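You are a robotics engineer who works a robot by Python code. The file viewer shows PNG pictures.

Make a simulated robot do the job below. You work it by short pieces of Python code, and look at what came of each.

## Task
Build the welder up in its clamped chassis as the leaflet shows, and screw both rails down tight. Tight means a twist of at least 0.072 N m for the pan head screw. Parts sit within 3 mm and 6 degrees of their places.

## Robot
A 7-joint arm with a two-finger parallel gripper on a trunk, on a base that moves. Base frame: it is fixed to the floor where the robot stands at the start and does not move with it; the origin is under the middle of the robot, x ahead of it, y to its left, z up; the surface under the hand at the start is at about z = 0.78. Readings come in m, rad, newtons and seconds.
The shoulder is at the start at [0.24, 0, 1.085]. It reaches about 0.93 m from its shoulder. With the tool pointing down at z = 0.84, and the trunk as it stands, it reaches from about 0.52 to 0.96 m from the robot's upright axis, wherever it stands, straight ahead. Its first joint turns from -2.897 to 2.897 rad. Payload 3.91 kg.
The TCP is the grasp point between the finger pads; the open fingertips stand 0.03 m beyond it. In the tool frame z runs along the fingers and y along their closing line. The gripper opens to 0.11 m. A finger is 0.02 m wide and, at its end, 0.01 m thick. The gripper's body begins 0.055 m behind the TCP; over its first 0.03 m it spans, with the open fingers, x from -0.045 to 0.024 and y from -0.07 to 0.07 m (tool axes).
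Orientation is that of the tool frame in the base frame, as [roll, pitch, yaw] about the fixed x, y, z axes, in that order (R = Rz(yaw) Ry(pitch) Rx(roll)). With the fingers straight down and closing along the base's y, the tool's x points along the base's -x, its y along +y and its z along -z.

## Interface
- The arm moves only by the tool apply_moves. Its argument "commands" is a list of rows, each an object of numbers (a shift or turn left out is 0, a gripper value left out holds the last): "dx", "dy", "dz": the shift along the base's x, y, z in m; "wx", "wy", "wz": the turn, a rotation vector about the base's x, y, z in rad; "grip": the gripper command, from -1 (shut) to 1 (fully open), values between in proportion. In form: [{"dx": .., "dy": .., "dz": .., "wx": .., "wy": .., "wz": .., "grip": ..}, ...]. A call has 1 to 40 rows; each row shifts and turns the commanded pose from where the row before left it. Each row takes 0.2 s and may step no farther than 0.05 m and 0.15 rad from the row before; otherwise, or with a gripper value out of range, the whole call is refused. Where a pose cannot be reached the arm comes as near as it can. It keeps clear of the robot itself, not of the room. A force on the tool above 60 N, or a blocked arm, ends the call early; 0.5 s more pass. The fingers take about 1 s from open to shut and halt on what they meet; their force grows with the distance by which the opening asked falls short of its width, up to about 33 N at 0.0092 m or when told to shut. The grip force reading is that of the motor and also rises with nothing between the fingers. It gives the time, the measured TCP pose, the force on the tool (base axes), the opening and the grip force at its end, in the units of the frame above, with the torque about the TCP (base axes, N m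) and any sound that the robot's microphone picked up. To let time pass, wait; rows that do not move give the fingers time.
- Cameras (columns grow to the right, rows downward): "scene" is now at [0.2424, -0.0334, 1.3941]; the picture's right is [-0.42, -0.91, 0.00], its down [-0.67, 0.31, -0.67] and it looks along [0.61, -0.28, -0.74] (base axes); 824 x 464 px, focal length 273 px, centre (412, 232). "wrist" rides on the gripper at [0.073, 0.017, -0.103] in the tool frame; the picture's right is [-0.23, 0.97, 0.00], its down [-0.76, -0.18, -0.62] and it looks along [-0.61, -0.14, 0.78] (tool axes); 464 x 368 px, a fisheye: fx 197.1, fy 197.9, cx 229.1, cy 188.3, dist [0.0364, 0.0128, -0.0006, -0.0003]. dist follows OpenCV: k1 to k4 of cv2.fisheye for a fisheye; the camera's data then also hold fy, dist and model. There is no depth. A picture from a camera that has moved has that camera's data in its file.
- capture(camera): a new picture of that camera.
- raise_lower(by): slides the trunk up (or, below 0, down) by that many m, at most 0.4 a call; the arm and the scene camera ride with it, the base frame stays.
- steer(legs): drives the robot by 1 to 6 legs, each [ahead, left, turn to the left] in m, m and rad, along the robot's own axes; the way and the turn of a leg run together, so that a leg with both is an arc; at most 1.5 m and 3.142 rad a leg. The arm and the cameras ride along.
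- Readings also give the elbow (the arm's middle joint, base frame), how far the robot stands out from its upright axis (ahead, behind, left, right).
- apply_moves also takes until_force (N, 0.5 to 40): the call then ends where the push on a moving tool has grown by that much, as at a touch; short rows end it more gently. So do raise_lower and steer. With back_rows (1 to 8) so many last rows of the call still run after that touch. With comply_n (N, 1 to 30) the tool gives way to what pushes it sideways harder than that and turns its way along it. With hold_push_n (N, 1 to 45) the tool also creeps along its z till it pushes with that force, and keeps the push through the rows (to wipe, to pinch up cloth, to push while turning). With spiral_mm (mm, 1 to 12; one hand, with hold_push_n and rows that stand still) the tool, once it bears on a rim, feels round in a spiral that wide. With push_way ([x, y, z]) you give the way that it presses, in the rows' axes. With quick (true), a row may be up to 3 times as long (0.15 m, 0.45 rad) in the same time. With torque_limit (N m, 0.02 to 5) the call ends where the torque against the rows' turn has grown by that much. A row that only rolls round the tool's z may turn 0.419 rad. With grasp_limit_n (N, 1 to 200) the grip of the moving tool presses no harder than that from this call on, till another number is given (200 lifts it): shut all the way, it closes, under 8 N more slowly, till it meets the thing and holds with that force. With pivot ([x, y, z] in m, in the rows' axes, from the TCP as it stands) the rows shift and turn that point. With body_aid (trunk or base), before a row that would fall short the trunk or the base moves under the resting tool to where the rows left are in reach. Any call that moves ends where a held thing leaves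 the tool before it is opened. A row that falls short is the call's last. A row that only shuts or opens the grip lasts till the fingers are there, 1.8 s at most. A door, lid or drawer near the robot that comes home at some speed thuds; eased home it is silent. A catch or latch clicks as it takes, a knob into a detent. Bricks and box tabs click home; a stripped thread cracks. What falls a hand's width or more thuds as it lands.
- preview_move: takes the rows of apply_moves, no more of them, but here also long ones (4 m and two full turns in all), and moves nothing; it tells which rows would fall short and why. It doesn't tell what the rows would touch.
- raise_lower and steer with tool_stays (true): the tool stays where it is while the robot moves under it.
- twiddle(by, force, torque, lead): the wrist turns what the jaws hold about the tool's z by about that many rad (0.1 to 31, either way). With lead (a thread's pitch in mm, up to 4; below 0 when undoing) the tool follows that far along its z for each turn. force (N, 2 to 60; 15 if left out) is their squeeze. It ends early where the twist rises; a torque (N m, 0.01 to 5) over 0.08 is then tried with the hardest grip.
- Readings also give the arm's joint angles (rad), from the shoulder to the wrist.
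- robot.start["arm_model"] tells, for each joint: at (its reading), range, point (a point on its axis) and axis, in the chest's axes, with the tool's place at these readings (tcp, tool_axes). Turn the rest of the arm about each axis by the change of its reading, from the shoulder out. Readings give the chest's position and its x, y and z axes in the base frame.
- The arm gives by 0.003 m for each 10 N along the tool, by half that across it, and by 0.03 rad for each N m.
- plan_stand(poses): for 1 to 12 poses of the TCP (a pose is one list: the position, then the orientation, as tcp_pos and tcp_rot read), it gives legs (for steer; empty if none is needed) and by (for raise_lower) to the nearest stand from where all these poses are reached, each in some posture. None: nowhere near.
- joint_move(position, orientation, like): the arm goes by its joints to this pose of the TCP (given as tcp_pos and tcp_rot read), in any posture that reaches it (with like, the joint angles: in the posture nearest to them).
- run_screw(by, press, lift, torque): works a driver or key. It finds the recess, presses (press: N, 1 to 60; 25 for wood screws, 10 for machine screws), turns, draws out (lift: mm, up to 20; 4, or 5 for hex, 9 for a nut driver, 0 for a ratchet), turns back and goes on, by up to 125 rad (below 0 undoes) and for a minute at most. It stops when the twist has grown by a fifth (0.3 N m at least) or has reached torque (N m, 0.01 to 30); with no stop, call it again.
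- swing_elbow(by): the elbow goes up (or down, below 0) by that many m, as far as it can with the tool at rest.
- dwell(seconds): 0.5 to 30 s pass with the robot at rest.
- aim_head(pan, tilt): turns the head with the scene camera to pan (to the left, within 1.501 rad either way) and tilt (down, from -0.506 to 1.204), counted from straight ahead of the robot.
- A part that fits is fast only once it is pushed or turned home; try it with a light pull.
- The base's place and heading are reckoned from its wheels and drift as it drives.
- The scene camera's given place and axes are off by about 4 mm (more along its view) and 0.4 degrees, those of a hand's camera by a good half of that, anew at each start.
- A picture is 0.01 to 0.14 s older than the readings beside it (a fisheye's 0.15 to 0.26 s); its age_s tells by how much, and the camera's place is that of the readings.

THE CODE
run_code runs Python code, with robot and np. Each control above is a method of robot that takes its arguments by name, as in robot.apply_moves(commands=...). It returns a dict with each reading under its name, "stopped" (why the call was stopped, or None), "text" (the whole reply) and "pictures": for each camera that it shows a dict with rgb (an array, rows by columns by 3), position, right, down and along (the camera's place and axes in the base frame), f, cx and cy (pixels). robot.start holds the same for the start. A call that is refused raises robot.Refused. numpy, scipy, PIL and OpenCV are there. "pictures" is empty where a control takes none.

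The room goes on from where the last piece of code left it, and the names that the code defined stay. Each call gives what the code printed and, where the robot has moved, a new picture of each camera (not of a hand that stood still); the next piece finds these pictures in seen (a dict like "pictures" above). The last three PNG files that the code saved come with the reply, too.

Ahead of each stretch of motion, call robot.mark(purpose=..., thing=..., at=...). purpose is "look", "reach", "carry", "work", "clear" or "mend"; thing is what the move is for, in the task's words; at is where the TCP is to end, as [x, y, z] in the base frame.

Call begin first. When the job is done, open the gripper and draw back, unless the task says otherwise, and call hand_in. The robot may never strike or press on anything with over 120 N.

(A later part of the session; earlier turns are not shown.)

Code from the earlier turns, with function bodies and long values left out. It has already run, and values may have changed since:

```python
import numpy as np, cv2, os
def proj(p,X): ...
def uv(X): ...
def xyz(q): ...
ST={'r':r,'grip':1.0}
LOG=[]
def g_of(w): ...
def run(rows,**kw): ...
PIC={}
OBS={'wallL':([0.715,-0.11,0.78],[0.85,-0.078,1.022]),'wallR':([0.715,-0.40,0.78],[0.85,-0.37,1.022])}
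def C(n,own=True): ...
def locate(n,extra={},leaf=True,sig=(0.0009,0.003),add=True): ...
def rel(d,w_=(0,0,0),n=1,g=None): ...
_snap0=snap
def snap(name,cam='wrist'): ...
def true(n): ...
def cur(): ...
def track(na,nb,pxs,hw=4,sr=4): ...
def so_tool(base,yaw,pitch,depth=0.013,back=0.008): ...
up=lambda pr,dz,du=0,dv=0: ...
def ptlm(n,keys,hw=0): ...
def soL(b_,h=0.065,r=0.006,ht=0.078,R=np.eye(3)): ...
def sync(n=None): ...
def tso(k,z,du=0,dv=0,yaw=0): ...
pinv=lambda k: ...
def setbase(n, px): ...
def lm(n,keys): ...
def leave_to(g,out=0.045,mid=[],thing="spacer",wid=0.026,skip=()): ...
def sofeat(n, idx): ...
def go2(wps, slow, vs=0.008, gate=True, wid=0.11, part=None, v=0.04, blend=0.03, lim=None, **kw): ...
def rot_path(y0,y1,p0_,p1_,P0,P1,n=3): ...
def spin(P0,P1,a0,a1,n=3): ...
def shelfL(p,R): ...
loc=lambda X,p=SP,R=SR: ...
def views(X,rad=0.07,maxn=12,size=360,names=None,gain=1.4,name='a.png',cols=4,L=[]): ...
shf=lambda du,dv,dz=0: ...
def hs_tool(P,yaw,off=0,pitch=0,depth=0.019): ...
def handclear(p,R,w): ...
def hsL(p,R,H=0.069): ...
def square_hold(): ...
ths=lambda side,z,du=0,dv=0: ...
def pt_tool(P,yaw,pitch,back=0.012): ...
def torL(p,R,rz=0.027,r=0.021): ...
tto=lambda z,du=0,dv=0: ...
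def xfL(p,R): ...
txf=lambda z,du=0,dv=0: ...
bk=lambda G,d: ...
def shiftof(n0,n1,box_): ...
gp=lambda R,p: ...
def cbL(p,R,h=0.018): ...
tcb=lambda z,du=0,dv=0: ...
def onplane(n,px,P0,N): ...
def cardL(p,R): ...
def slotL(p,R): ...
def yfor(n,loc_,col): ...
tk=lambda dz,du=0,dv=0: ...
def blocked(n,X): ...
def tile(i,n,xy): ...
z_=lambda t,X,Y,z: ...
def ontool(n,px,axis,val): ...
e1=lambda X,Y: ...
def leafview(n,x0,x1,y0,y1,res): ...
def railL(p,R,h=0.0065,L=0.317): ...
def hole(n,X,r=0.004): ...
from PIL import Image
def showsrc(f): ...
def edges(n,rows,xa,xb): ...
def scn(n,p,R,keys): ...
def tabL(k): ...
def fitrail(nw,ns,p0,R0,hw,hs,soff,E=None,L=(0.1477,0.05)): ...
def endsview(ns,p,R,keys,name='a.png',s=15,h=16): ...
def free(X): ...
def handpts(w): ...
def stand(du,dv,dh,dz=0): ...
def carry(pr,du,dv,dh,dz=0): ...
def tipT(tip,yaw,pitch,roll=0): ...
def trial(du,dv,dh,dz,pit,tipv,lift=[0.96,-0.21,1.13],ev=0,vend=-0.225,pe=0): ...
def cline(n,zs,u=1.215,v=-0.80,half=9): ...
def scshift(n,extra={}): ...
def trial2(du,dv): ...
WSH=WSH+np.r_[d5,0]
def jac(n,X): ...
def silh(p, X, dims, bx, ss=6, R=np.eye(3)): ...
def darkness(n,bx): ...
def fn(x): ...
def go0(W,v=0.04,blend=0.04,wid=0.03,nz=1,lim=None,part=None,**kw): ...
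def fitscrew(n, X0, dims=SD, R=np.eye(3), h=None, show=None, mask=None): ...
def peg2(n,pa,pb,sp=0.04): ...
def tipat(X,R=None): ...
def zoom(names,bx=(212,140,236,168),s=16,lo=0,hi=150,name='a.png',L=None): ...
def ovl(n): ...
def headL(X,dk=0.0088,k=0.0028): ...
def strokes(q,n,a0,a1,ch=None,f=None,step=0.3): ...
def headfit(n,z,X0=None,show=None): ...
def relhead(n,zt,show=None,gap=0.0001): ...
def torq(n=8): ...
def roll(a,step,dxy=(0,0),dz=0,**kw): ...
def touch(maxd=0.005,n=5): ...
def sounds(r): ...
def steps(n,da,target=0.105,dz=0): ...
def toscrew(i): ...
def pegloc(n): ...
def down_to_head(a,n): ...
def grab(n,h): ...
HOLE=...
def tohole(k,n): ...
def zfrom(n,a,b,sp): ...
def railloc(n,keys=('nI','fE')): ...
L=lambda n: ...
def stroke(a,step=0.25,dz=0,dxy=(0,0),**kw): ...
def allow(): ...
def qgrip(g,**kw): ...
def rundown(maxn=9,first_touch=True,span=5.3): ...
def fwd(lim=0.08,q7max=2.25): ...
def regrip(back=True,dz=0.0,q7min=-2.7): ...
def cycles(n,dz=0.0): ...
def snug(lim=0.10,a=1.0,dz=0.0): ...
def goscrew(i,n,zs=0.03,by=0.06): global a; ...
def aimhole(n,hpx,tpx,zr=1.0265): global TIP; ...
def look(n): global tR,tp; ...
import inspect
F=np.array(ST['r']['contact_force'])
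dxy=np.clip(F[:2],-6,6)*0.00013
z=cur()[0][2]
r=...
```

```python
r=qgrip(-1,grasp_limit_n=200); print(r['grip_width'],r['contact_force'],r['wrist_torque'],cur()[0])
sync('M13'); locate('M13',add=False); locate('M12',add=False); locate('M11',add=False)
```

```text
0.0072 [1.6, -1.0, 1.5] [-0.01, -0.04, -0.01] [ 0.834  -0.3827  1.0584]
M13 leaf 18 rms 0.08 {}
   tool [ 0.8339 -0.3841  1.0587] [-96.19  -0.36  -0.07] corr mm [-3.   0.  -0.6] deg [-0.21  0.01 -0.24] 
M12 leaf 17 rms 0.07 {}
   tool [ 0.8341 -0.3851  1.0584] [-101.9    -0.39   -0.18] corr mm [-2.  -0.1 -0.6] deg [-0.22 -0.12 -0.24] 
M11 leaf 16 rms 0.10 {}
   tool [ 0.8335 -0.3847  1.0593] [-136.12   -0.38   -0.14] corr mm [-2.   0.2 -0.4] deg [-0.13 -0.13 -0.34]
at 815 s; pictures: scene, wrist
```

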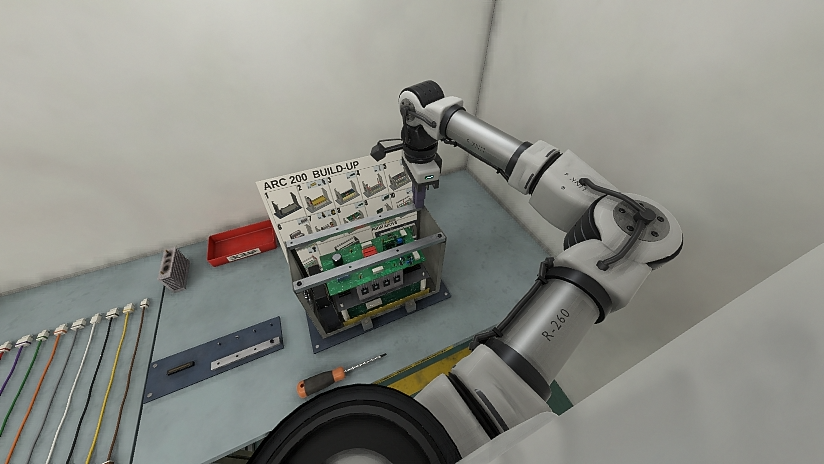

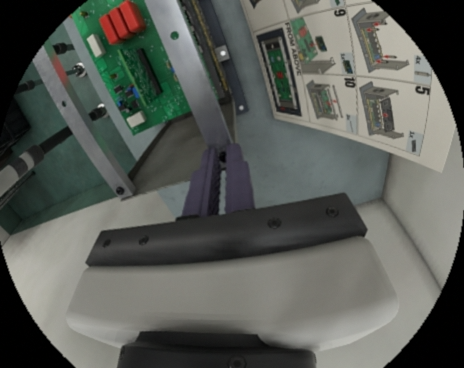

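```python
r=stroke(2.4,0.25,torque_limit=0.11)
```

```text
rolled 0.16 t 815.7 z 1.0569 F [1.1, 1.8, 0.2] Tz -0.03 w 0.0079 el 1.224 allow [3.316, -1.92] [] stopped in row 3: the torque grew by the amount asked; the commanded pose is now the measured one
at 816 s; pictures: scene, wrist
```

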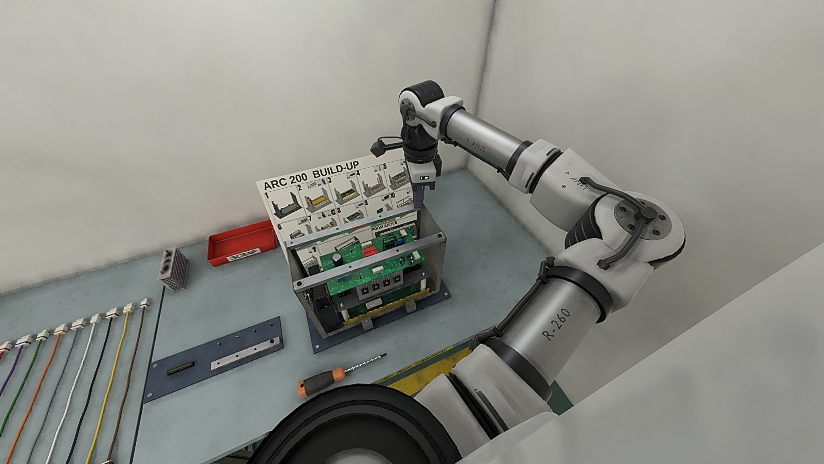

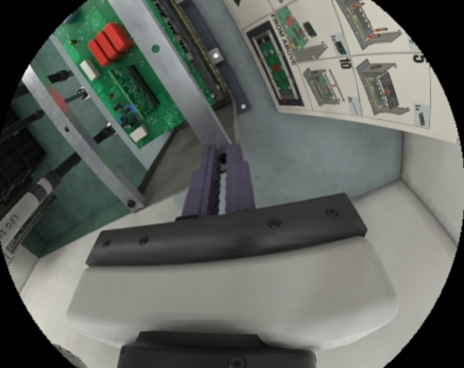

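```python
ST['r']=r=robot.apply_moves(commands=[dict(dz=0.0004)]); print(r['contact_force'],r['wrist_torque'],cur()[0],r['grip_width'])
r=stroke(2.4,0.25,torque_limit=0.10)
sync('M14'); locate('M14',add=False)
```

```text
[1.8, 1.7, -0.3] [0.05, -0.04, -0.03] [ 0.8345 -0.3825  1.0569] 0.0079
   rolled 0.05 t 816.8 z 1.0574 F [3.1, 3.2, -0.2] Tz -0.05 w 0.008 el 1.224 allow [3.316, -2.094] [] stopped in row 3: the torque grew by the amount asked; the commanded pose is now the measured one
Traceback (most recent call last):
  File "code301", line 3, in <module>
    sync('M14'); locate('M14',add=False)
                 ~~~~~~^^^^^^^^^^^^^^^^^
  File "code31", line 17, in locate
    ks=list(ob); X=xyz(np.array([PX[k] for k in ks])); px=np.array([ob[k] for k in ks]); sg=np.array([0.25*max(1,np.sqrt(nl/10)) if k.startswith('leaf') else 0.25 for k in ks])
                   ~~~^^^^^^^^^^^^^^^^^^^^^^^^^^^^^^^
  File "code6", line 7, in xyz
    def xyz(q): q=np.asarray(q,float); return q[...,0:1]*U+q[...,1:2]*V+q[...,2:3]*Z
                                              ~~~~~~~~~~^~
ValueError: operands could not be broadcast together with shapes (0,) (3,)
at 817 s; pictures: scene, wrist
```

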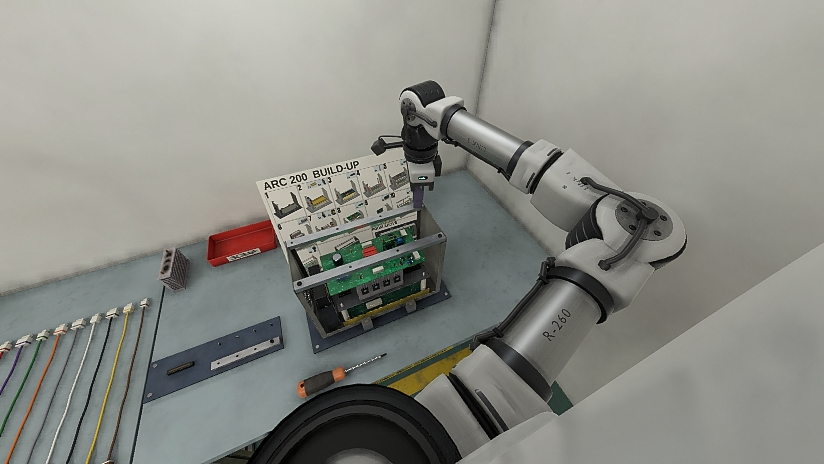

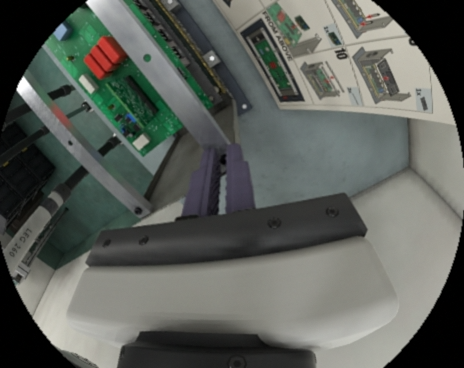

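```python
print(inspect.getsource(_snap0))
p=snap('M15')
print(PIC['M14'].get('age_s'),p.get('age_s'))
for n in ('M13','M14','M15'):
    print(n,PIC[n]['right'],PIC[n].get('age_s'))
print(seen['wrist']['right'],seen['wrist'].get('age_s'))
try: locate('M15',add=False)
except Exception as e: print(e)
Image.fromarray(np.hstack([PIC[n]['rgb'] for n in ('M13','M14','M15')])).save('a.png')
for i,l in enumerate(LOG):
    if l.get('time',0)>520 and l.get('stopped') and 'torque' in l['stopped']:
        print(i,l['time'],'q7',LOG[i-1]['joint angles'][6],'->',l['joint angles'][6],l['contact_force'],l['wrist_torque'],l['stopped'][:18],'| next',LOG[i+1]['joint angles'][6] if i+1<len(LOG) else None)
```

```text
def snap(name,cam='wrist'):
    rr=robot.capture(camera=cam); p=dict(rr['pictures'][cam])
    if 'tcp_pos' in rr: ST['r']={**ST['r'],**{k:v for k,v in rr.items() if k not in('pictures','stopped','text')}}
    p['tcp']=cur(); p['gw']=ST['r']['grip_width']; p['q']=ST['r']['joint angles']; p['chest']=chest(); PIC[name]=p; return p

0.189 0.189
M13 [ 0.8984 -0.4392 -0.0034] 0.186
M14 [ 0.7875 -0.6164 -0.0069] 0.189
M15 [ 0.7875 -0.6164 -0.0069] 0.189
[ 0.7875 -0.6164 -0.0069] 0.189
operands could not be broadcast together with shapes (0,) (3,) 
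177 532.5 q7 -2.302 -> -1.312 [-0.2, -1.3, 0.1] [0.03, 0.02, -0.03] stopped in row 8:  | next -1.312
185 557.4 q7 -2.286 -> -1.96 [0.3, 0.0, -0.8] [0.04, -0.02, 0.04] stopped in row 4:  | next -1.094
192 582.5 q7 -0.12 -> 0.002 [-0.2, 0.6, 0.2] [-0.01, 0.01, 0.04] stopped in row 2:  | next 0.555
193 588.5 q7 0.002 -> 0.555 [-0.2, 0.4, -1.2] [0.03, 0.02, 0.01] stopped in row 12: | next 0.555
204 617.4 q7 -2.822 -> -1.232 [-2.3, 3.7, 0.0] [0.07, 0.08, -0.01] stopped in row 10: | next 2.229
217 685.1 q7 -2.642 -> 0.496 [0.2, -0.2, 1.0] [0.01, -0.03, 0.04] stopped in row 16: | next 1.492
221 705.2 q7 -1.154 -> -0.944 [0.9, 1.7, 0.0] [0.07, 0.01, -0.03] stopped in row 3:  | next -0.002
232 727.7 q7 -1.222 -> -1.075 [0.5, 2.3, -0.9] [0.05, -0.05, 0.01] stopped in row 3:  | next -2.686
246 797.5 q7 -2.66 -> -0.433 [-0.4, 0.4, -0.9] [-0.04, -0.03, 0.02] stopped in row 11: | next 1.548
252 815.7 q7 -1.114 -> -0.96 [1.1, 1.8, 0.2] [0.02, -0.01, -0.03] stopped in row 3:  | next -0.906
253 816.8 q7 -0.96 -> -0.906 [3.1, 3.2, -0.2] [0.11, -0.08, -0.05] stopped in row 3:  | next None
at 817 s; pictures: a.png
```

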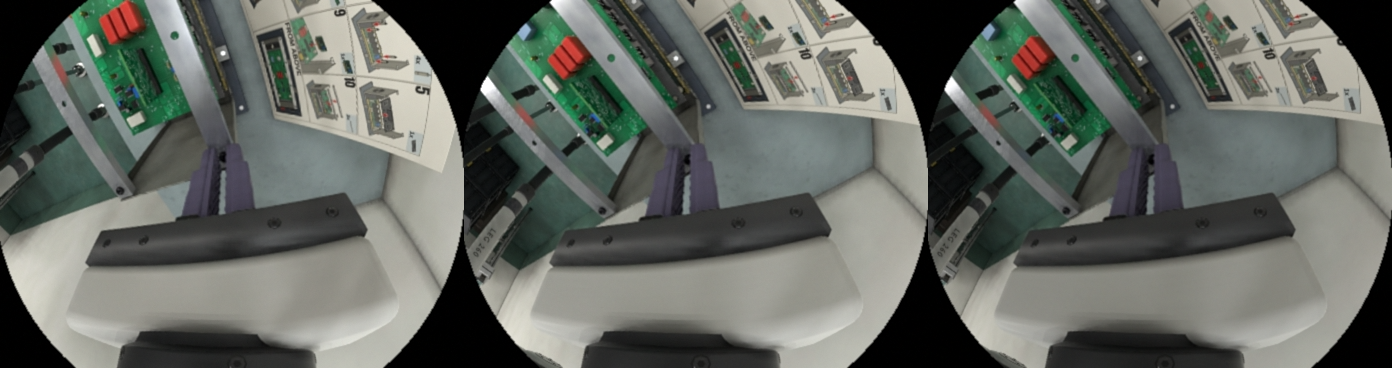

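```python
from scipy.spatial.transform import Rotation as Rot_
import io,contextlib,copy
p0=PIC['M15']; tc=np.array(ST['r']['tcp_pos'])
for dy in (-8,-6,-4,-3,-2,2,4):
    Rz_=Rot_.from_euler('z',dy,degrees=True).as_matrix()
    p=dict(p0)
    for k in ('right','down','along'): p[k]=Rz_@np.array(p0[k])
    p['position']=tc+Rz_@(np.array(p0['position'])-tc)
    p['tcp']=(p0['tcp'][0],Rz_@p0['tcp'][1])
    PIC['Mx']=p
    try: print(dy,end=' '); locate('Mx',add=False)
    except Exception as e: print('fail')
print(Rot_.from_matrix(p0['tcp'][1]).as_euler('ZYX',degrees=True), true('M15')[1])
```

```text
-8 fail
-6 Mx leaf 5 rms 0.77 {}
   tool [ 0.8351 -0.3777  1.0576] [-113.92   -1.68   -0.37] corr mm [-2.9  4.5 -2.2] deg [0.41 0.12 0.04] 
-4 Mx leaf 17 rms 0.39 {}
   tool [ 0.8354 -0.3803  1.0589] [-111.35   -1.02   -0.35] corr mm [-2.6  1.7 -0.8] deg [-0.22  0.35  0.61] 
-3 Mx leaf 17 rms 0.17 {}
   tool [ 0.8351 -0.3815  1.0588] [-110.7    -0.99   -0.21] corr mm [-2.8  0.5 -0.9] deg [-0.3   0.23  0.26] 
-2 Mx leaf 17 rms 0.07 {}
   tool [ 0.8347 -0.3826  1.0586] [-110.22   -1.04   -0.05] corr mm [-3.2 -0.6 -1.1] deg [-0.32  0.07 -0.26] 
2 Mx leaf 1 rms 0.13 {}
   tool [ 0.8368 -0.3813  1.0588] [-106.13   -1.26    0.16] corr mm [-1.   0.6 -0.9] deg [-0.16 -0.22 -0.18] 
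4 fail
[  71.8887   -1.3569 -179.9012] [[ 0.3108  0.9505  0.0057]
 [ 0.9502 -0.3108  0.023 ]
 [ 0.0237 -0.0017 -0.9997]]
at 817 s; pictures: none, as the robot has not moved
```

```python
F=np.array(ST['r']['contact_force']); dxy=np.clip(F[:2],-6,6)*0.00013
r=stroke(1.2,0.25,dxy=dxy,torque_limit=0.3)
print(r['wrist_torque'])
if not r['stopped']:
    r=qgrip(g_of(0.016)); print(r['grip_width'],r['contact_force'])
    sync('M16'); locate('M16',add=False)
    Image.fromarray(zoom(['M16'],hi=None,bx=(196,126,252,178))).save('a.png')
```

```text
rolled 0.14 t 817.9 z 1.0569 F [3.3, 4.0, -0.3] Tz 0.01 w 0.0075 el 1.229 allow [3.142, -2.269] [] stopped in row 3: the torque grew by the amount asked; the commanded pose is now the measured one
[0.12, -0.08, 0.01]
at 818 s; pictures: scene, wrist
```

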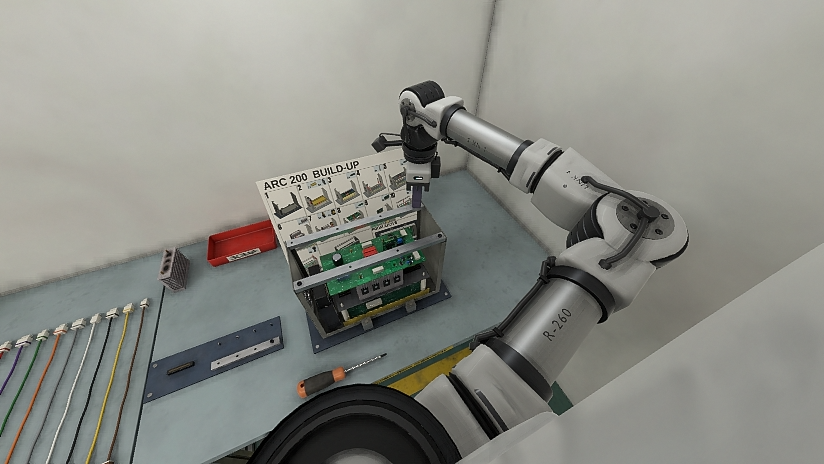

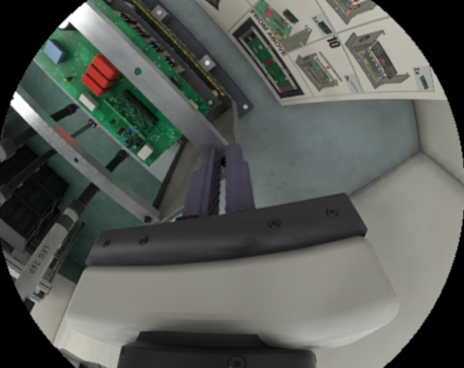

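```python
def nudge(seq,**kw):
    q7=ST['r']['joint angles'][6]
    r=robot.apply_moves(commands=[dict(wz=-x) for x in seq],**kw); ST['r']=r; ST['cmd']=None; LOG.append({k:v for k,v in r.items() if k!='pictures'})
    print('   rolled %.3f'%(r['joint angles'][6]-q7),'t',r['time'],'F',r['contact_force'],'T',r['wrist_torque'],'w',r['grip_width'],sounds(r),r['stopped']); return r
r=nudge([0.05,0.06,0.05,0.04])
print(r['text'])
```

```text
rolled 0.195 t 819.0 F [5.2, 0.7, 0.5] T [0.01, -0.18, 0.03] w 0.0075 [] None
time: 819.0
tcp_pos: [0.7849, -0.4816, 1.0598]
tcp_rot: [3.139, -0.023, 0.801]
contact_force: [5.2, 0.7, 0.5]
wrist_torque: [0.01, -0.18, 0.03]
grip_width: 0.0075
finger_force: 32.8
joint angles: [1.417, 1.752, -1.47, 1.735, -1.363, 1.618, -0.571]
elbow: [0.424, -0.5328, 1.2302]
joints allow a turn about the tool's z of: [2.967, -2.443]
trunk travel left (down, up): [-0.679, 0.004]
robot x, y, heading: [0.132, -0.1552, -0.103]
stands out: [0.766, 0.34, 0.34, 0.41]
chest position: [0.2725, -0.1709, 1.1646]
chest axes: [[0.9945, -0.1045, -0.0004], [0.1045, 0.9945, -0.0001], [0.0004, 0.0001, 1.0]]
head pan, tilt: [-0.431, 0.834]
stops so far: 1
at 819 s; pictures: scene, wrist
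```

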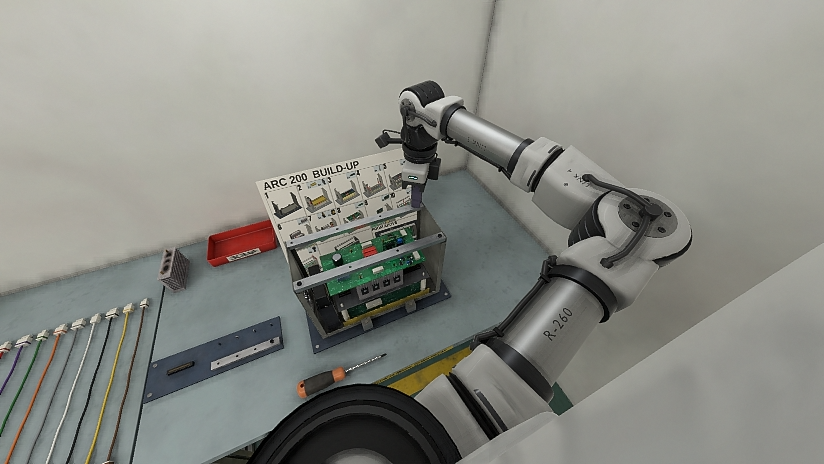

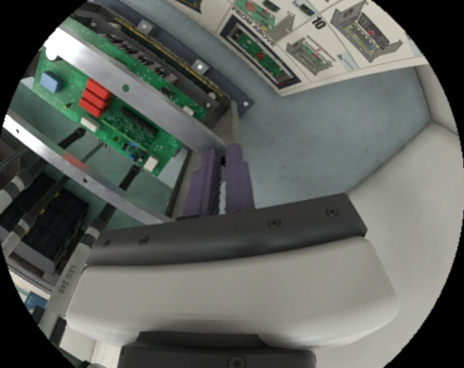

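```python
for i in list(range(183,196))+list(range(215,224))+list(range(244,len(LOG))):
    l=LOG[i]
    print(i,l['time'],'q7 %.3f'%l['joint angles'][6],'z %.4f'%(l['tcp_pos'][2]+WSH[3]),'F',l['contact_force'],'Tz',l['wrist_torque'][2],'w',l['grip_width'],'ff',l['finger_force'],(l['stopped'] or '')[:40])
print([ (l['time'],sounds(l)) for l in LOG if l.get('time',0)>480 and sounds(l)])
```

```text
183 554.6 q7 -2.286 z 1.0587 F [0.0, 0.3, 0.3] Tz -0.04 w 0.0158 ff 0.0 stopped in row 3: the force on the tool 
184 556.0 q7 -2.286 z 1.0596 F [0.0, -1.5, 2.4] Tz -0.07 w 0.0076 ff 32.8 
185 557.4 q7 -1.960 z 1.0592 F [0.3, 0.0, -0.8] Tz 0.04 w 0.0072 ff 33.2 stopped in row 4: the torque grew by the
186 571.9 q7 -1.094 z 1.0576 F [-0.2, 0.0, 1.0] Tz 0.01 w 0.0156 ff 0.1 
187 573.2 q7 -1.094 z 1.0572 F [-0.2, -0.3, 0.2] Tz -0.03 w 0.0155 ff 0.2 stopped in row 4: the force on the tool 
188 573.8 q7 -1.094 z 1.0572 F [-0.3, -0.4, 2.7] Tz 0.01 w 0.0155 ff 0.1 
189 574.6 q7 -1.094 z 1.0572 F [-1.3, -0.1, 2.9] Tz 0.0 w 0.0076 ff 32.6 
190 575.8 q7 -1.094 z 1.0572 F [0.1, -0.8, 0.2] Tz 0.0 w 0.0076 ff 33.1 
191 581.7 q7 -0.120 z 1.0572 F [-1.2, 0.1, 0.0] Tz 0.03 w 0.0076 ff 32.7 
192 582.5 q7 0.002 z 1.0584 F [-0.2, 0.6, 0.2] Tz 0.04 w 0.0079 ff 33.0 stopped in row 2: the torque grew by the
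193 588.5 q7 0.555 z 1.0585 F [-0.2, 0.4, -1.2] Tz 0.01 w 0.0077 ff 32.9 stopped in row 12: the torque grew by th
194 589.4 q7 0.555 z 1.0585 F [-0.1, -0.4, 0.2] Tz 0.02 w 0.0185 ff 0.0 
195 593.2 q7 0.035 z 0.8409 F [0.1, -0.3, 0.3] Tz -0.05 w 0.0176 ff 0.0 
215 675.7 q7 2.190 z 1.0585 F [0.7, 3.6, -0.4] Tz -0.01 w 0.0073 ff 32.6 
216 680.3 q7 -2.642 z 1.0607 F [0.9, 0.9, -0.3] Tz -0.03 w 0.0164 ff 0.0 
217 685.1 q7 0.496 z 1.0583 F [0.2, -0.2, 1.0] Tz 0.04 w 0.0075 ff 32.6 stopped in row 16: the torque grew by th
218 690.3 q7 1.492 z 1.0585 F [0.8, -0.4, 0.4] Tz 0.02 w 0.0079 ff 32.9 
219 696.0 q7 2.407 z 1.0584 F [0.4, 0.3, -0.9] Tz -0.04 w 0.0073 ff 33.6 
220 700.2 q7 -1.154 z 1.0595 F [0.0, -0.9, 0.6] Tz 0.03 w 0.0165 ff 0.1 
221 705.2 q7 -0.944 z 1.0576 F [0.9, 1.7, 0.0] Tz -0.03 w 0.0076 ff 33.1 stopped in row 3: the torque grew by the
222 710.3 q7 -0.002 z 0.8697 F [0.2, -0.3, 0.5] Tz -0.02 w 0.0177 ff 0.0 
223 711.2 q7 0.002 z 0.8699 F [0.4, -0.2, -0.6] Tz 0.03 w 0.0177 ff 0.0 
244 789.6 q7 2.203 z 1.0566 F [1.2, 2.8, -0.1] Tz -0.01 w 0.0069 ff 32.6 
245 793.9 q7 -2.660 z 1.0588 F [-0.4, -0.3, -0.1] Tz 0.01 w 0.0162 ff 0.0 
246 797.5 q7 -0.433 z 1.0585 F [-0.4, 0.4, -0.9] Tz 0.02 w 0.0076 ff 32.7 stopped in row 11: the torque grew by th
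247 800.8 q7 1.548 z 1.0582 F [1.1, 0.2, 1.3] Tz 0.05 w 0.0071 ff 33.1 
248 804.1 q7 -1.021 z 1.0588 F [0.7, 0.1, 0.9] Tz 0.02 w 0.0163 ff 0.3 
249 805.2 q7 -1.018 z 1.0575 F [0.0, 0.1, 1.0] Tz 0.02 w 0.0163 ff 0.0 stopped in row 3: the force on the tool 
250 810.8 q7 1.340 z 1.0596 F [2.2, 2.3, 0.7] Tz 0.03 w 0.0072 ff 32.8 
251 813.8 q7 -1.114 z 1.0586 F [-0.1, -0.9, 2.5] Tz -0.02 w 0.0161 ff 0.0 
252 815.7 q7 -0.960 z 1.0569 F [1.1, 1.8, 0.2] Tz -0.03 w 0.0079 ff 32.9 stopped in row 3: the torque grew by the
253 816.8 q7 -0.906 z 1.0574 F [3.1, 3.2, -0.2] Tz -0.05 w 0.008 ff 33.2 stopped in row 3: the torque grew by the
254 817.9 q7 -0.766 z 1.0569 F [3.3, 4.0, -0.3] Tz 0.01 w 0.0075 ff 32.9 stopped in row 3: the torque grew by the
255 819.0 q7 -0.571 z 1.0586 F [5.2, 0.7, 0.5] Tz 0.03 w 0.0075 ff 32.8 
[]
at 819 s; pictures: none, as the robot has not moved
```

```python
def finish(seq=(0.08,0.13,0.13,0.06),g=0.016):
    F=np.array(ST['r']['contact_force']); dxy=np.clip(F[:2],-6,6)*0.00013; dxy[np.abs(F[:2])<1.3]=0; a_=sum(seq)
    q7=ST['r']['joint angles'][6]
    r=robot.apply_moves(commands=[dict(wz=-x,dx=float(dxy[0]*x/a_),dy=float(dxy[1]*x/a_)) for x in seq]); ST['r']=r; ST['cmd']=None; LOG.append({k:v for k,v in r.items() if k!='pictures'})
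    print('   rolled %.3f'%(r['joint angles'][6]-q7),'t',r['time'],'F',r['contact_force'],'T',r['wrist_torque'],'w',r['grip_width'],sounds(r),r['stopped'])
    r=qgrip(g_of(g)); print('   open',r['grip_width'],r['contact_force'],sounds(r)); return r
finish()
sync('M16'); locate('M16',add=False)
print(relhead('M16',0.030,show='a.png'))
Image.fromarray(zoom(['M12','M16'],hi=None,bx=(200,132,248,178))).save('b.png')
```

```text
rolled 0.395 t 820.0 F [0.4, -0.4, 1.0] T [-0.02, -0.03, 0.07] w 0.0072 [] None
   open 0.0161 [-0.9, 0.4, 0.5] []
M16 leaf 27 rms 0.15 {}
   tool [ 0.8353 -0.3822  1.0594] [-150.24   -1.08    0.04] corr mm [-2.6 -0.2  0.2] deg [-0.11  0.05 -0.06] 
(array([-0.0009, -0.0024,  0.    ]), array([-0.002 ,  0.0017,  0.03  ]))
at 821 s; pictures: scene, wrist, a.png, b.png
```

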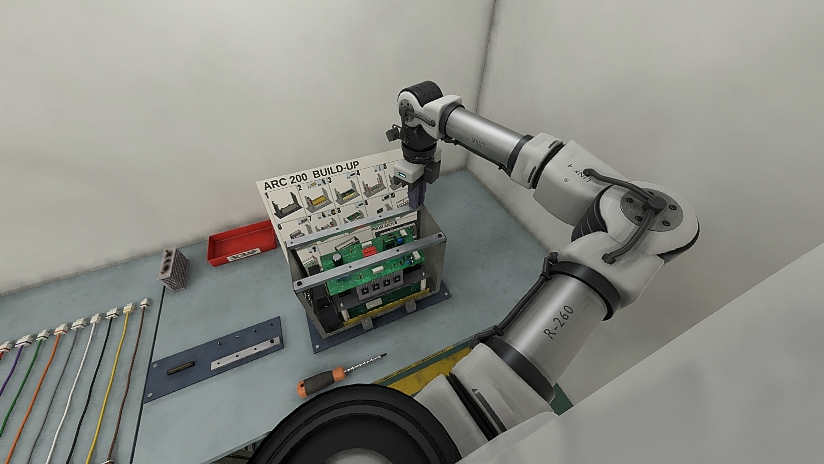

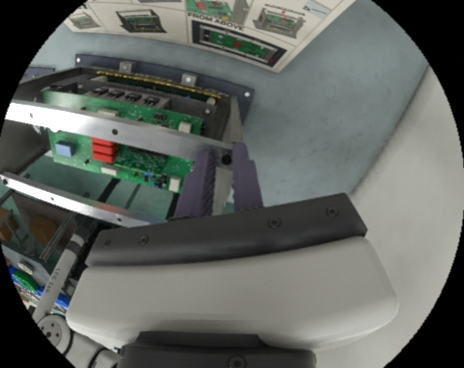

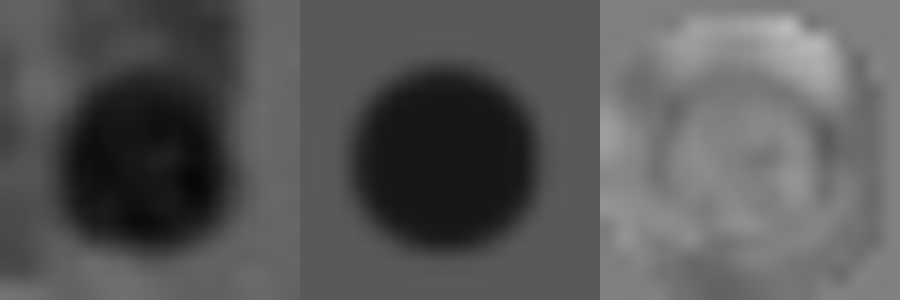

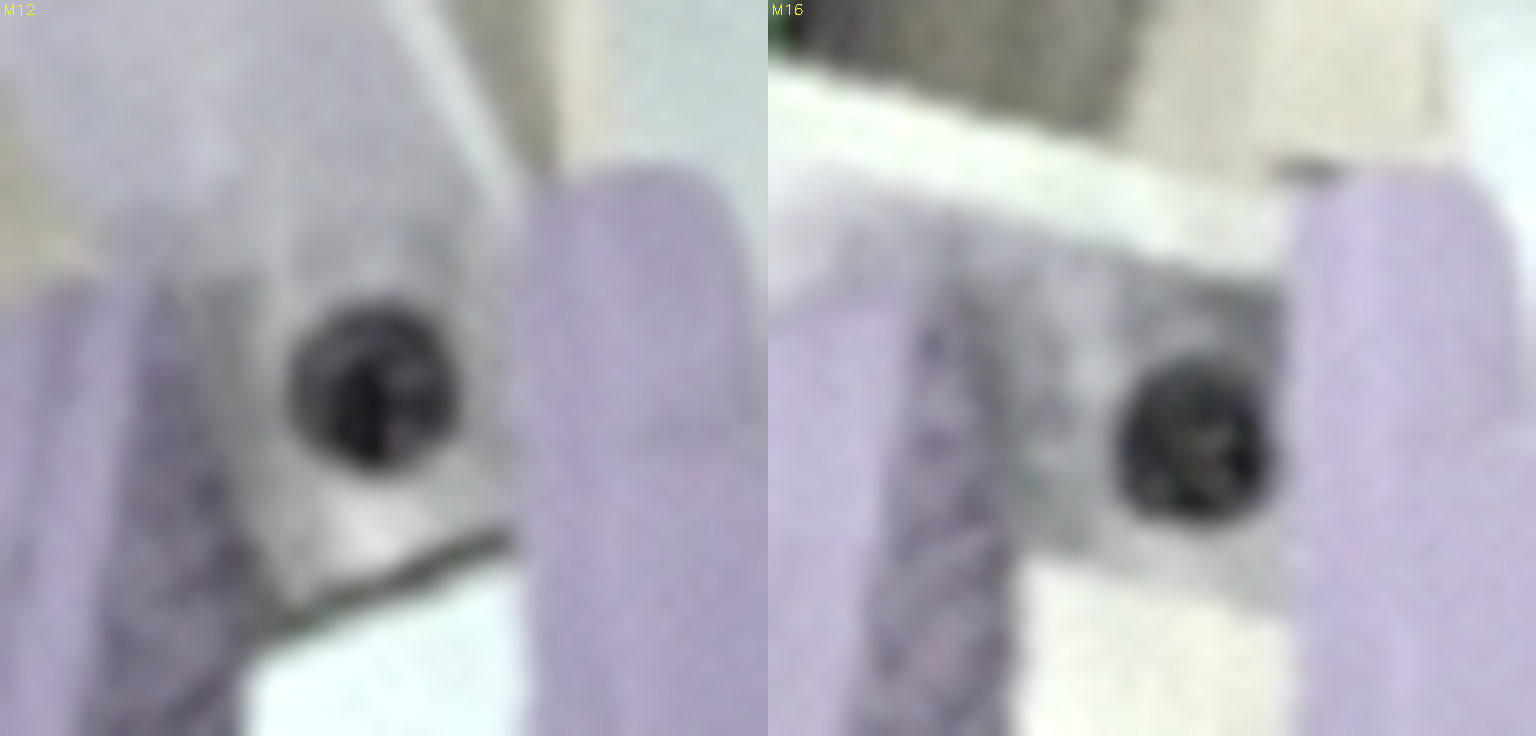

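```python
print(OBS if not isinstance(OBS,dict) else {k:v for k,v in OBS.items()})
def crop(n,Q,half=30,s=8):
    m=proj(C(n),xyz(np.array([Q])))[0]; x,y=int(m[0]),int(m[1]); im=PIC[n]['rgb']
    if not(half<x<im.shape[1]-half and half<y<im.shape[0]-half): return None
    g=zoom([n],bx=(x-half,y-half,x+half,y+half),s=s,hi=None); return g
out=[]
for n in PIC:
    if PIC[n]['rgb'].shape[1]!=464: continue
    if not n[0] in 'GJMRH': continue
    try:
        c=uv(np.array(PIC[n]['position']))
    except Exception: continue
    for k in ('RN','RF','LN','LF'):
        d=np.linalg.norm(c-HOLE[k])
        if d<0.26:
            v_=(c-HOLE[k])/d
            out.append((n,k,round(d,3),round(np.degrees(np.arcsin(v_[2]))),round(np.degrees(np.arctan2(v_[1],v_[0])))))
print(out)
```

```text
{'wallL': ([0.714, -0.091, 0.78], [0.85, -0.077, 1.027]), 'wallR': ([0.712, -0.399, 0.78], [0.848, -0.385, 1.027]), 'fan': ([0.7355, -0.124, 0.78], [0.828, -0.098, 0.943]), 'tabLN': ([0.718, -0.1035, 1.017], [0.736, -0.078, 1.025]), 'tabLF': ([0.828, -0.104, 1.017], [0.846, -0.078, 1.025]), 'tabRN': ([0.717, -0.398, 1.017], [0.735, -0.372, 1.025]), 'tabRF': ([0.826, -0.398, 1.017], [0.844, -0.372, 1.025]), 'side': ([-1, -1.2, 0], [2, -0.797, 2.5]), 'back': ([1.2135, -1, 0], [1.4, 1, 2.5]), 'board': ([0.718, -0.367, 0.78], [0.841, -0.132, 0.824]), 'pocket': ([0.732, -0.1267, 0.78], [0.8315, -0.096, 0.908]), 'shelf': ([0.721, -0.365, 0.879], [0.838, -0.134, 0.884]), 'fin': ([0.777, -0.285, 0.88], [0.783, -0.204, 0.9225]), 'hsF': ([0.802, -0.298, 0.88], [0.836, -0.187, 0.962]), 'hsN': ([0.724, -0.297, 0.88], [0.758, -0.186, 0.962]), 'tor': ([0.759, -0.168, 0.88], [0.802, -0.146, 0.933]), 'drv': ([0.612, -0.21, 0.77], [0.655, 0.01, 0.81]), 'trafo': ([0.756, -0.352, 0.88], [0.803, -0.313, 0.939]), 'cboard':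 ([0.723, -0.354, 0.95], [0.837, -0.129, 0.967]), 'red': ([0.762, -0.258, 0.95], [0.798, -0.225, 0.978]), 'cbcap': ([0.745, -0.18, 0.95], [0.81, -0.15, 0.985]), 'card': ([0.772, -0.325, 0.95], [0.783, -0.268, 1.0]), 'plate': ([0.905, -0.462, 0.77], [1.103, -0.04, 0.783]), 'strut': ([1.03, -0.38, 0.78], [1.105, -0.12, 1.05]), 'leaftop': ([1.055, -0.463, 1.03], [1.075, -0.037, 1.057]), 'railF': ([0.824, -0.397, 1.018], [0.847, -0.078, 1.028]), 'table': ([0.578, -0.8, 0.7], [1.2, 0.6, 0.7785]), 'railN': ([0.714, -0.397, 1.018], [0.737, -0.078, 1.028])}
[('H1', 'RN', np.float64(0.051), -13, 162), ('H1', 'RF', np.float64(0.159), -4, 174), ('H2', 'RN', np.float64(0.073), -45, 163), ('H2', 'RF', np.float64(0.168), -18, 174), ('H3', 'RN', np.float64(0.072), -45, 163), ('H3', 'RF', np.float64(0.168), -18, 174), ('H4', 'RN', np.float64(0.233), 18, 59), ('H4', 'RF', np.float64(0.205), 21, 89), ('H4', 'LN', np.float64(0.169), 26, -43), ('H4', 'LF', np.float64(0.127), 35, -90), ('H5', 'RN', np.float64(0.228), 14, 60), ('H5', 'RF', np.float64(0.199), 16, 89), ('H5', 'LN', np.float64(0.16), 19, -43), ('H5', 'LF', np.float64(0.116), 27, -90), ('H6', 'RN', np.float64(0.227), 14, 59), ('H6', 'RF', np.float64(0.198), 16, 89), ('H6', 'LN', np.float64(0.161), 20, -44), ('H6', 'LF', np.float64(0.117), 27, -90), ('H7', 'RN', np.float64(0.228), 14, 59), ('H7', 'RF', np.float64(0.198), 16, 89), ('H7', 'LN', np.float64(0.162), 20, -44), ('H7', 'LF', np.float64(0.118), 28, -90), ('H10', 'RN', np.float64(0.104), 39, 88), ('H10', 'RF', np.float64(0.15), 26, 143), ('H10', 'LN', np.float64(0.225), 17, -90), ('H10', 'LF', np.float64(0.249), 15, -117), ('H11', 'RN', np.float64(0.097), 30, 87), ('H11', 'RF', np.float64(0.144), 20, 142), ('H11', 'LN', np.float64(0.217), 13, -90), ('H11', 'LF', np.float64(0.242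), 12, -117), ('R1', 'RN', np.float64(0.207), -22, -52), ('R1', 'RF', np.float64(0.17), -28, -87), ('R2', 'RN', np.float64(0.223), -31, -52), ('R2', 'RF', np.float64(0.189), -37, -87), ('R3', 'RN', np.float64(0.222), -30, -52), ('R3', 'RF', np.float64(0.188), -37, -87), ('R4', 'RN', np.float64(0.209), -23, -52), ('R4', 'RF', np.float64(0.172), -29, -87), ('R5', 'LN', np.float64(0.209), 44, -30), ('R5', 'LF', np.float64(0.164), 62, -75), ('R6', 'LN', np.float64(0.209), 44, -30), ('R6', 'LF', np.float64(0.164), 62, -75), ('R7', 'RF', np.float64(0.254), 30, 85), ('R7', 'LN', np.float64(0.194), 41, -31), ('R7', 'LF', np.float64(0.148), 59, -78), ('R8', 'RF', np.float64(0.254), 30, 85), ('R8', 'LN', np.float64(0.194), 40, -31), ('R8', 'LF', np.float64(0.147), 59, -77), ('G5', 'LN', np.float64(0.17), 65, 76), ('G5', 'LF', np.float64(0.193), 53, 142), ('G6', 'LN', np.float64(0.159), 62, 75), ('G6', 'LF', np.float64(0.183), 50, 142), ('G7', 'LN', np.float64(0.153), 62, 76), ('G7', 'LF', np.float64(0.179), 49, 143), ('G8', 'LN', np.float64(0.153), 61, 76), ('G8', 'LF', np.float64(0.178), 49, 142), ('G9', 'LN', np.float64(0.154), 62, 76), ('G9', 'LF', np.float64(0.179), 49, 142), ('G10', 'LN', np.float64(0.154), 61, 79), ('G10', 'LF', np.float64(0.181), 48, 143), ('G11', 'LN', np.float64(0.157), 62, 124), ('G11', 'LF', np.float64(0.215), 40, 158), ('G12', 'LN', np.float64(0.157), 62, 124), ('G12', 'LF', np.float64(0.215), 40, 158), ('G13', 'LN', np.float64(0.157), 62, 124), ('G13', 'LF', np.float64(0.215), 40, 158), ('G14', 'LN', np.float64(0.153), 62, 125), ('G14', 'LF', np.float64(0.212), 40, 158), ('G15', 'RN', np.float64(0.259), 32, 93), ('G15', 'LN', np.float64(0.156), 61, -99), ('G15', 'LF', np.float64(0.198), 43, -149), ('G16', 'LN', np.float64(0.158), 61, -99), ('G16', 'LF',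 np.float64(0.199), 44, -149), ('G17', 'LN', np.float64(0.153), 62, -165), ('G17', 'LF', np.float64(0.226), 37, -174), ('G18', 'RN', np.float64(0.259), 32, 93), ('G18', 'LN', np.float64(0.155), 61, -100), ('G18', 'LF', np.float64(0.198), 43, -149), ('G19', 'LN', np.float64(0.153), 62, 122), ('G19', 'LF', np.float64(0.21), 40, 157), ('G20', 'LN', np.float64(0.154), 61, 24), ('G20', 'LF', np.float64(0.145), 69, 143), ('J4', 'RN', np.float64(0.169), 64, 75), ('J4', 'RF', np.float64(0.192), 53, 142), ('J5', 'RN', np.float64(0.163), 62, 75), ('J5', 'RF', np.float64(0.186), 51, 141), ('J6', 'RN', np.float64(0.157), 61, 75), ('J6', 'RF', np.float64(0.18), 50, 140), ('J7', 'RN', np.float64(0.157), 61, -66), ('J7', 'RF', np.float64(0.172), 53, -139), ('J8', 'RN', np.float64(0.155), 61, 77), ('J8', 'RF', np.float64(0.181), 49, 142), ('J9', 'RN', np.float64(0.155), 61, -117), ('J9', 'RF', np.float64(0.208), 41, -156), ('J10', 'RN', np.float64(0.157), 60, -22), ('J10', 'RF', np.float64(0.144), 71, -143), ('J11', 'RN', np.float64(0.154), 61, 74), ('J11', 'RF', np.float64(0.178), 49, 141), ('J12', 'RN', np.float64(0.156), 60, 63), ('J12', 'RF', np.float64(0.169), 53, 137), ('M1', 'LN', np.float64(0.257), -19, 77), ('M1', 'LF', np.float64(0.259), -19, 103), ('M4', 'RN', np.float64(0.213), 46, 28), ('M4', 'RF', np.float64(0.17), 64, 75), ('M5', 'RN', np.float64(0.206), 45, 29), ('M5', 'RF', np.float64(0.162), 63, 75), ('M6', 'RN', np.float64(0.204), 44, 29), ('M6', 'RF', np.float64(0.16), 62, 76), ('M7', 'RN', np.float64(0.204), 44, 29), ('M7', 'RF', np.float64(0.159), 62, 75), ('M8', 'RN', np.float64(0.204), 44, 29), ('M8', 'RF', np.float64(0.159), 62, 75), ('M9', 'RN', np.float64(0.2), 42, 29), ('M9', 'RF', np.float64(0.154), 61, 75), ('M10', 'RN', np.float64(0.168), 55, -41), ('M10',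 'RF', np.float64(0.155), 62, -120), ('M11', 'RN', np.float64(0.226), 37, 12), ('M11', 'RF', np.float64(0.156), 61, 30), ('M12', 'RN', np.float64(0.209), 41, 24), ('M12', 'RF', np.float64(0.155), 61, 63), ('M13', 'RN', np.float64(0.206), 41, 27), ('M13', 'RF', np.float64(0.156), 61, 68), ('M14', 'RN', np.float64(0.214), 40, 23), ('M14', 'RF', np.float64(0.157), 61, 57), ('M15', 'RN', np.float64(0.215), 40, 23), ('M15', 'RF', np.float64(0.158), 61, 57), ('Mx', 'RN', np.float64(0.213), 40, 24), ('Mx', 'RF', np.float64(0.158), 61, 61), ('M16', 'RN', np.float64(0.23), 36, 7), ('M16', 'RF', np.float64(0.157), 61, 17)]
at 821 s; pictures: none, as the robot has not moved
```

```python
def crop(n,Q,half=24,s=10):
    m=proj(C(n),xyz(np.array([Q])))[0]; x,y=int(m[0]),int(m[1]); im=PIC[n]['rgb']
    x=int(np.clip(x,half,im.shape[1]-half)); y=int(np.clip(y,half,im.shape[0]-half))
    return zoom([n],bx=(x-half,y-half,x+half,y+half),s=s,hi=None)
sets=[('M16','RN'),('M11','RN'),('M10','RN'),('J10','RF'),('J12','RF'),('G20','LF')]
ims=[crop(n,HOLE[k]) for n,k in sets]
Image.fromarray(np.vstack([np.hstack(ims[:3]),np.hstack(ims[3:])])).save('a.png')
sets=[('H5','LF'),('H10','RN'),('H11','RN'),('H11','RF'),('R5','LF'),('R7','LF')]
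ims=[crop(n,HOLE[k],half=40,s=6) for n,k in sets]
Image.fromarray(np.vstack([np.hstack(ims[:3]),np.hstack(ims[3:])])).save('b.png')
```

```text
at 821 s; pictures: a.png, b.png
```

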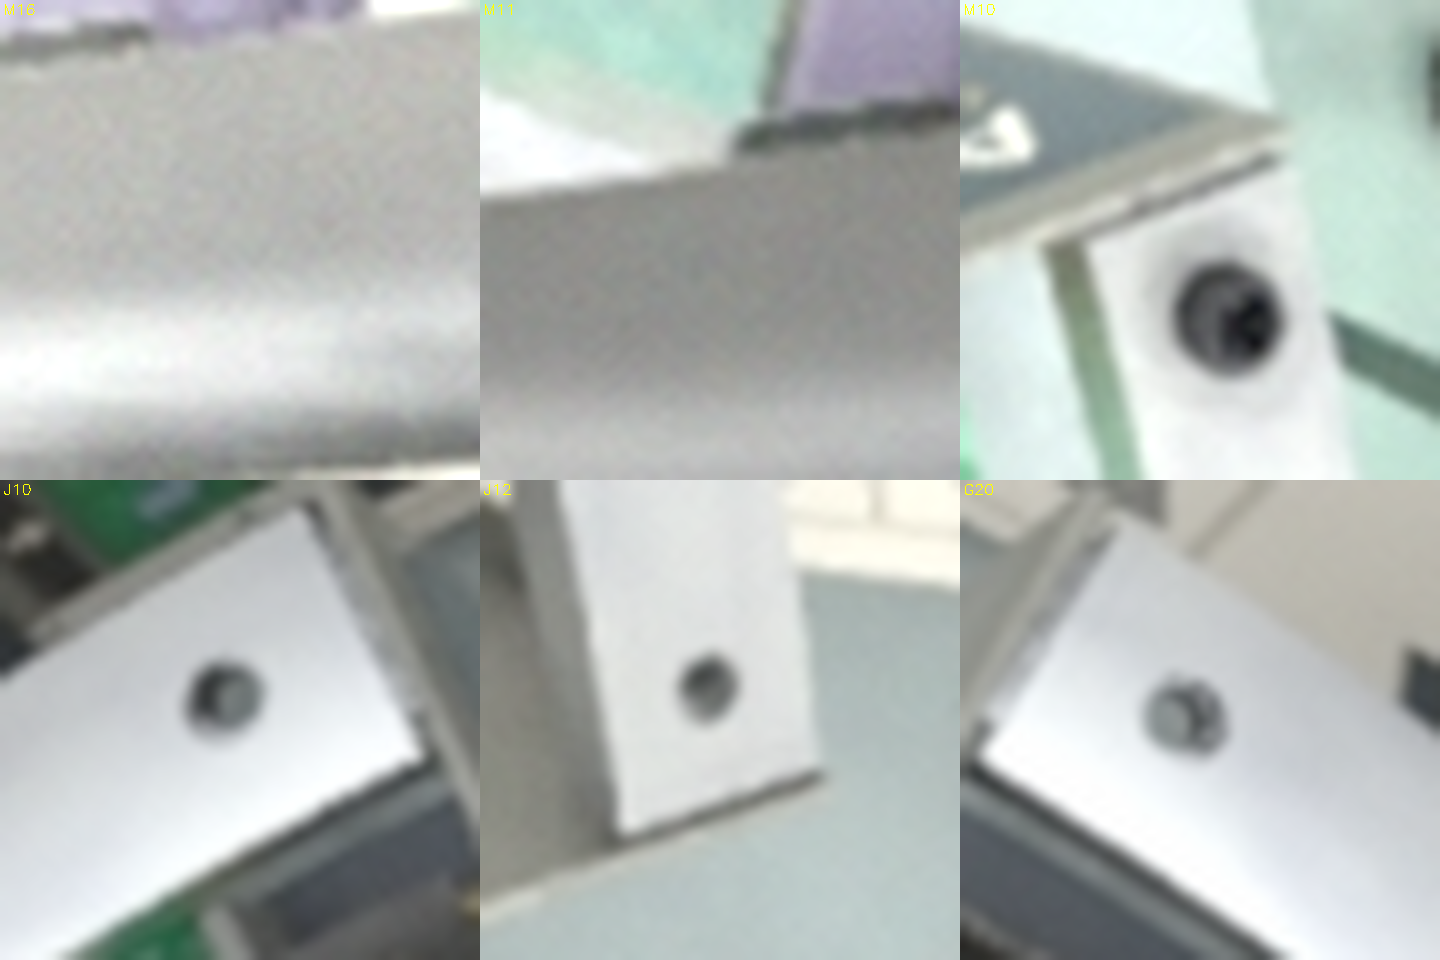

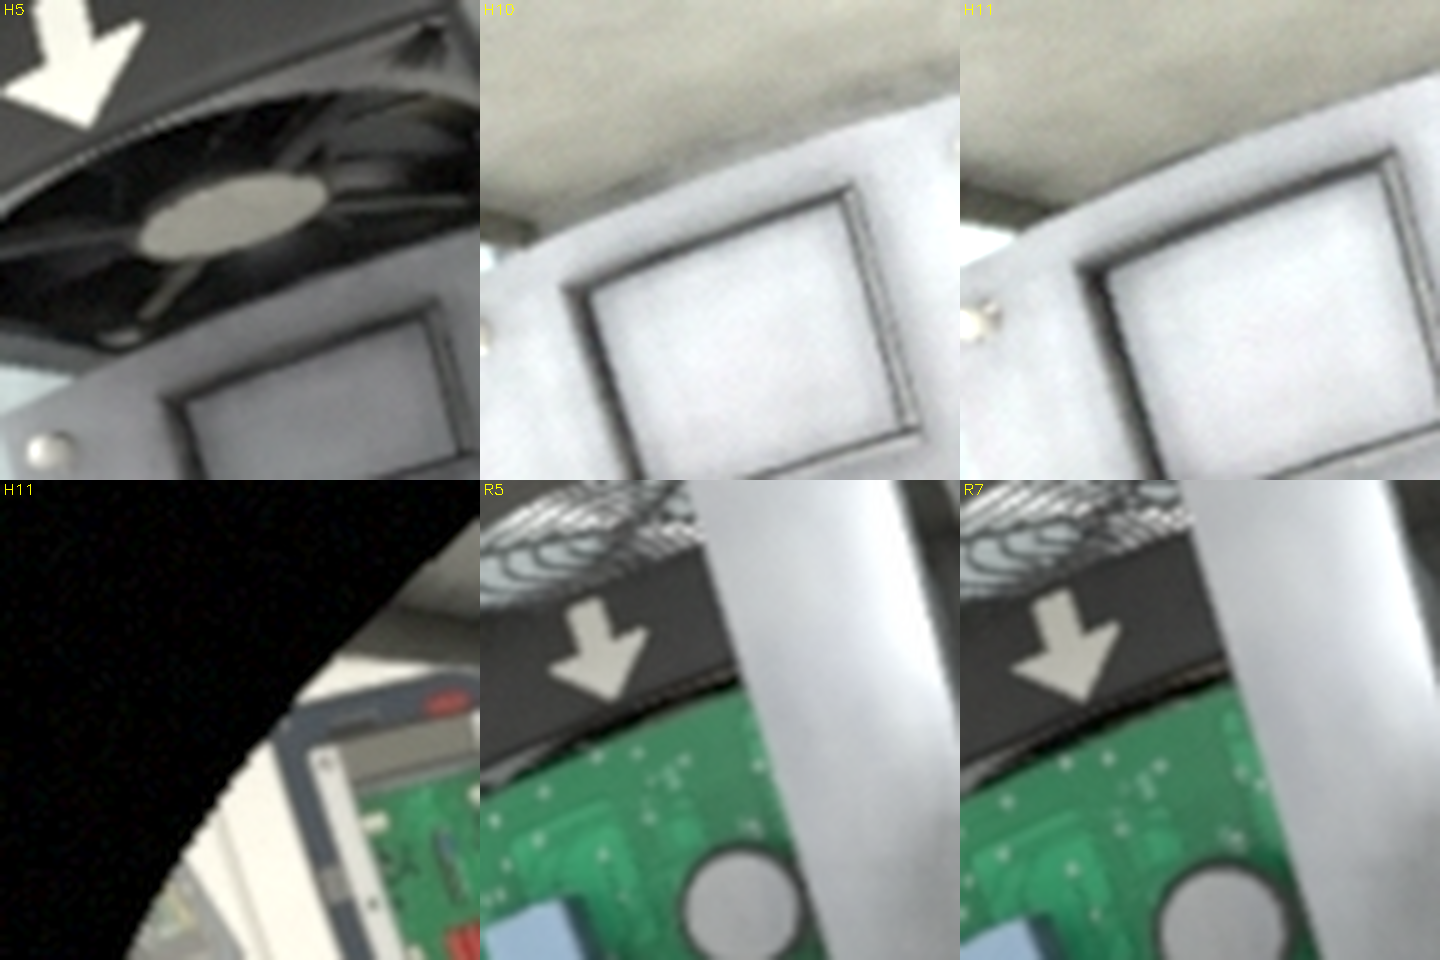

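```python
def rect(n,Q,hu=0.024,v0=-0.024,v1=0.012,res=0.0001,z=1.0265):
    us=np.arange(-hu,hu,res)+Q[0]; vs=np.arange(v0,v1,res)+Q[1]
    UU,VV=np.meshgrid(us,vs); P_=np.stack([UU,VV,np.full_like(UU,z)],-1).reshape(-1,3)
    m=proj(C(n),xyz(P_)).reshape(UU.shape+(2,)).astype(np.float32)
    return cv2.remap(PIC[n]['rgb'],m[...,0],m[...,1],cv2.INTER_CUBIC)
sets=[('J4','RF'),('J5','RF'),('J12','RF'),('J7','RF'),('J9','RF'),('J10','RF'),('M5','RN'),('M13','RN'),('M10','RN')]
ims=[]
for n,k in sets:
    try:
        with contextlib.redirect_stdout(io.StringIO()): locate(n,add=False)
    except Exception as e: print(n,'no loc')
    c=uv(np.array(C(n)['position'])); d=c-HOLE[k]
    g=rect(n,HOLE[k]).astype(np.float32); g=np.clip(g/np.percentile(g,99)*255,0,255).astype(np.uint8).copy()
    cv2.putText(g,'%s dv/h %.2f du/h %.2f'%(n,d[1]/d[2],d[0]/d[2]),(3,14),0,0.5,(255,0,0),1)
    for y in range(0,g.shape[0],20): cv2.line(g,(0,y),(8 if y%100 else 16,y),(255,0,0),1)
    ims.append(g)
Image.fromarray(np.vstack([np.hstack(ims[i:i+3]) for i in (0,3,6)])).save('a.png')
```

```text
J4 no loc
J5 no loc
J12 no loc
J7 no loc
J9 no loc
J10 no loc
M5 no loc
M13 no loc
M10 no loc
at 821 s; pictures: a.png
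```

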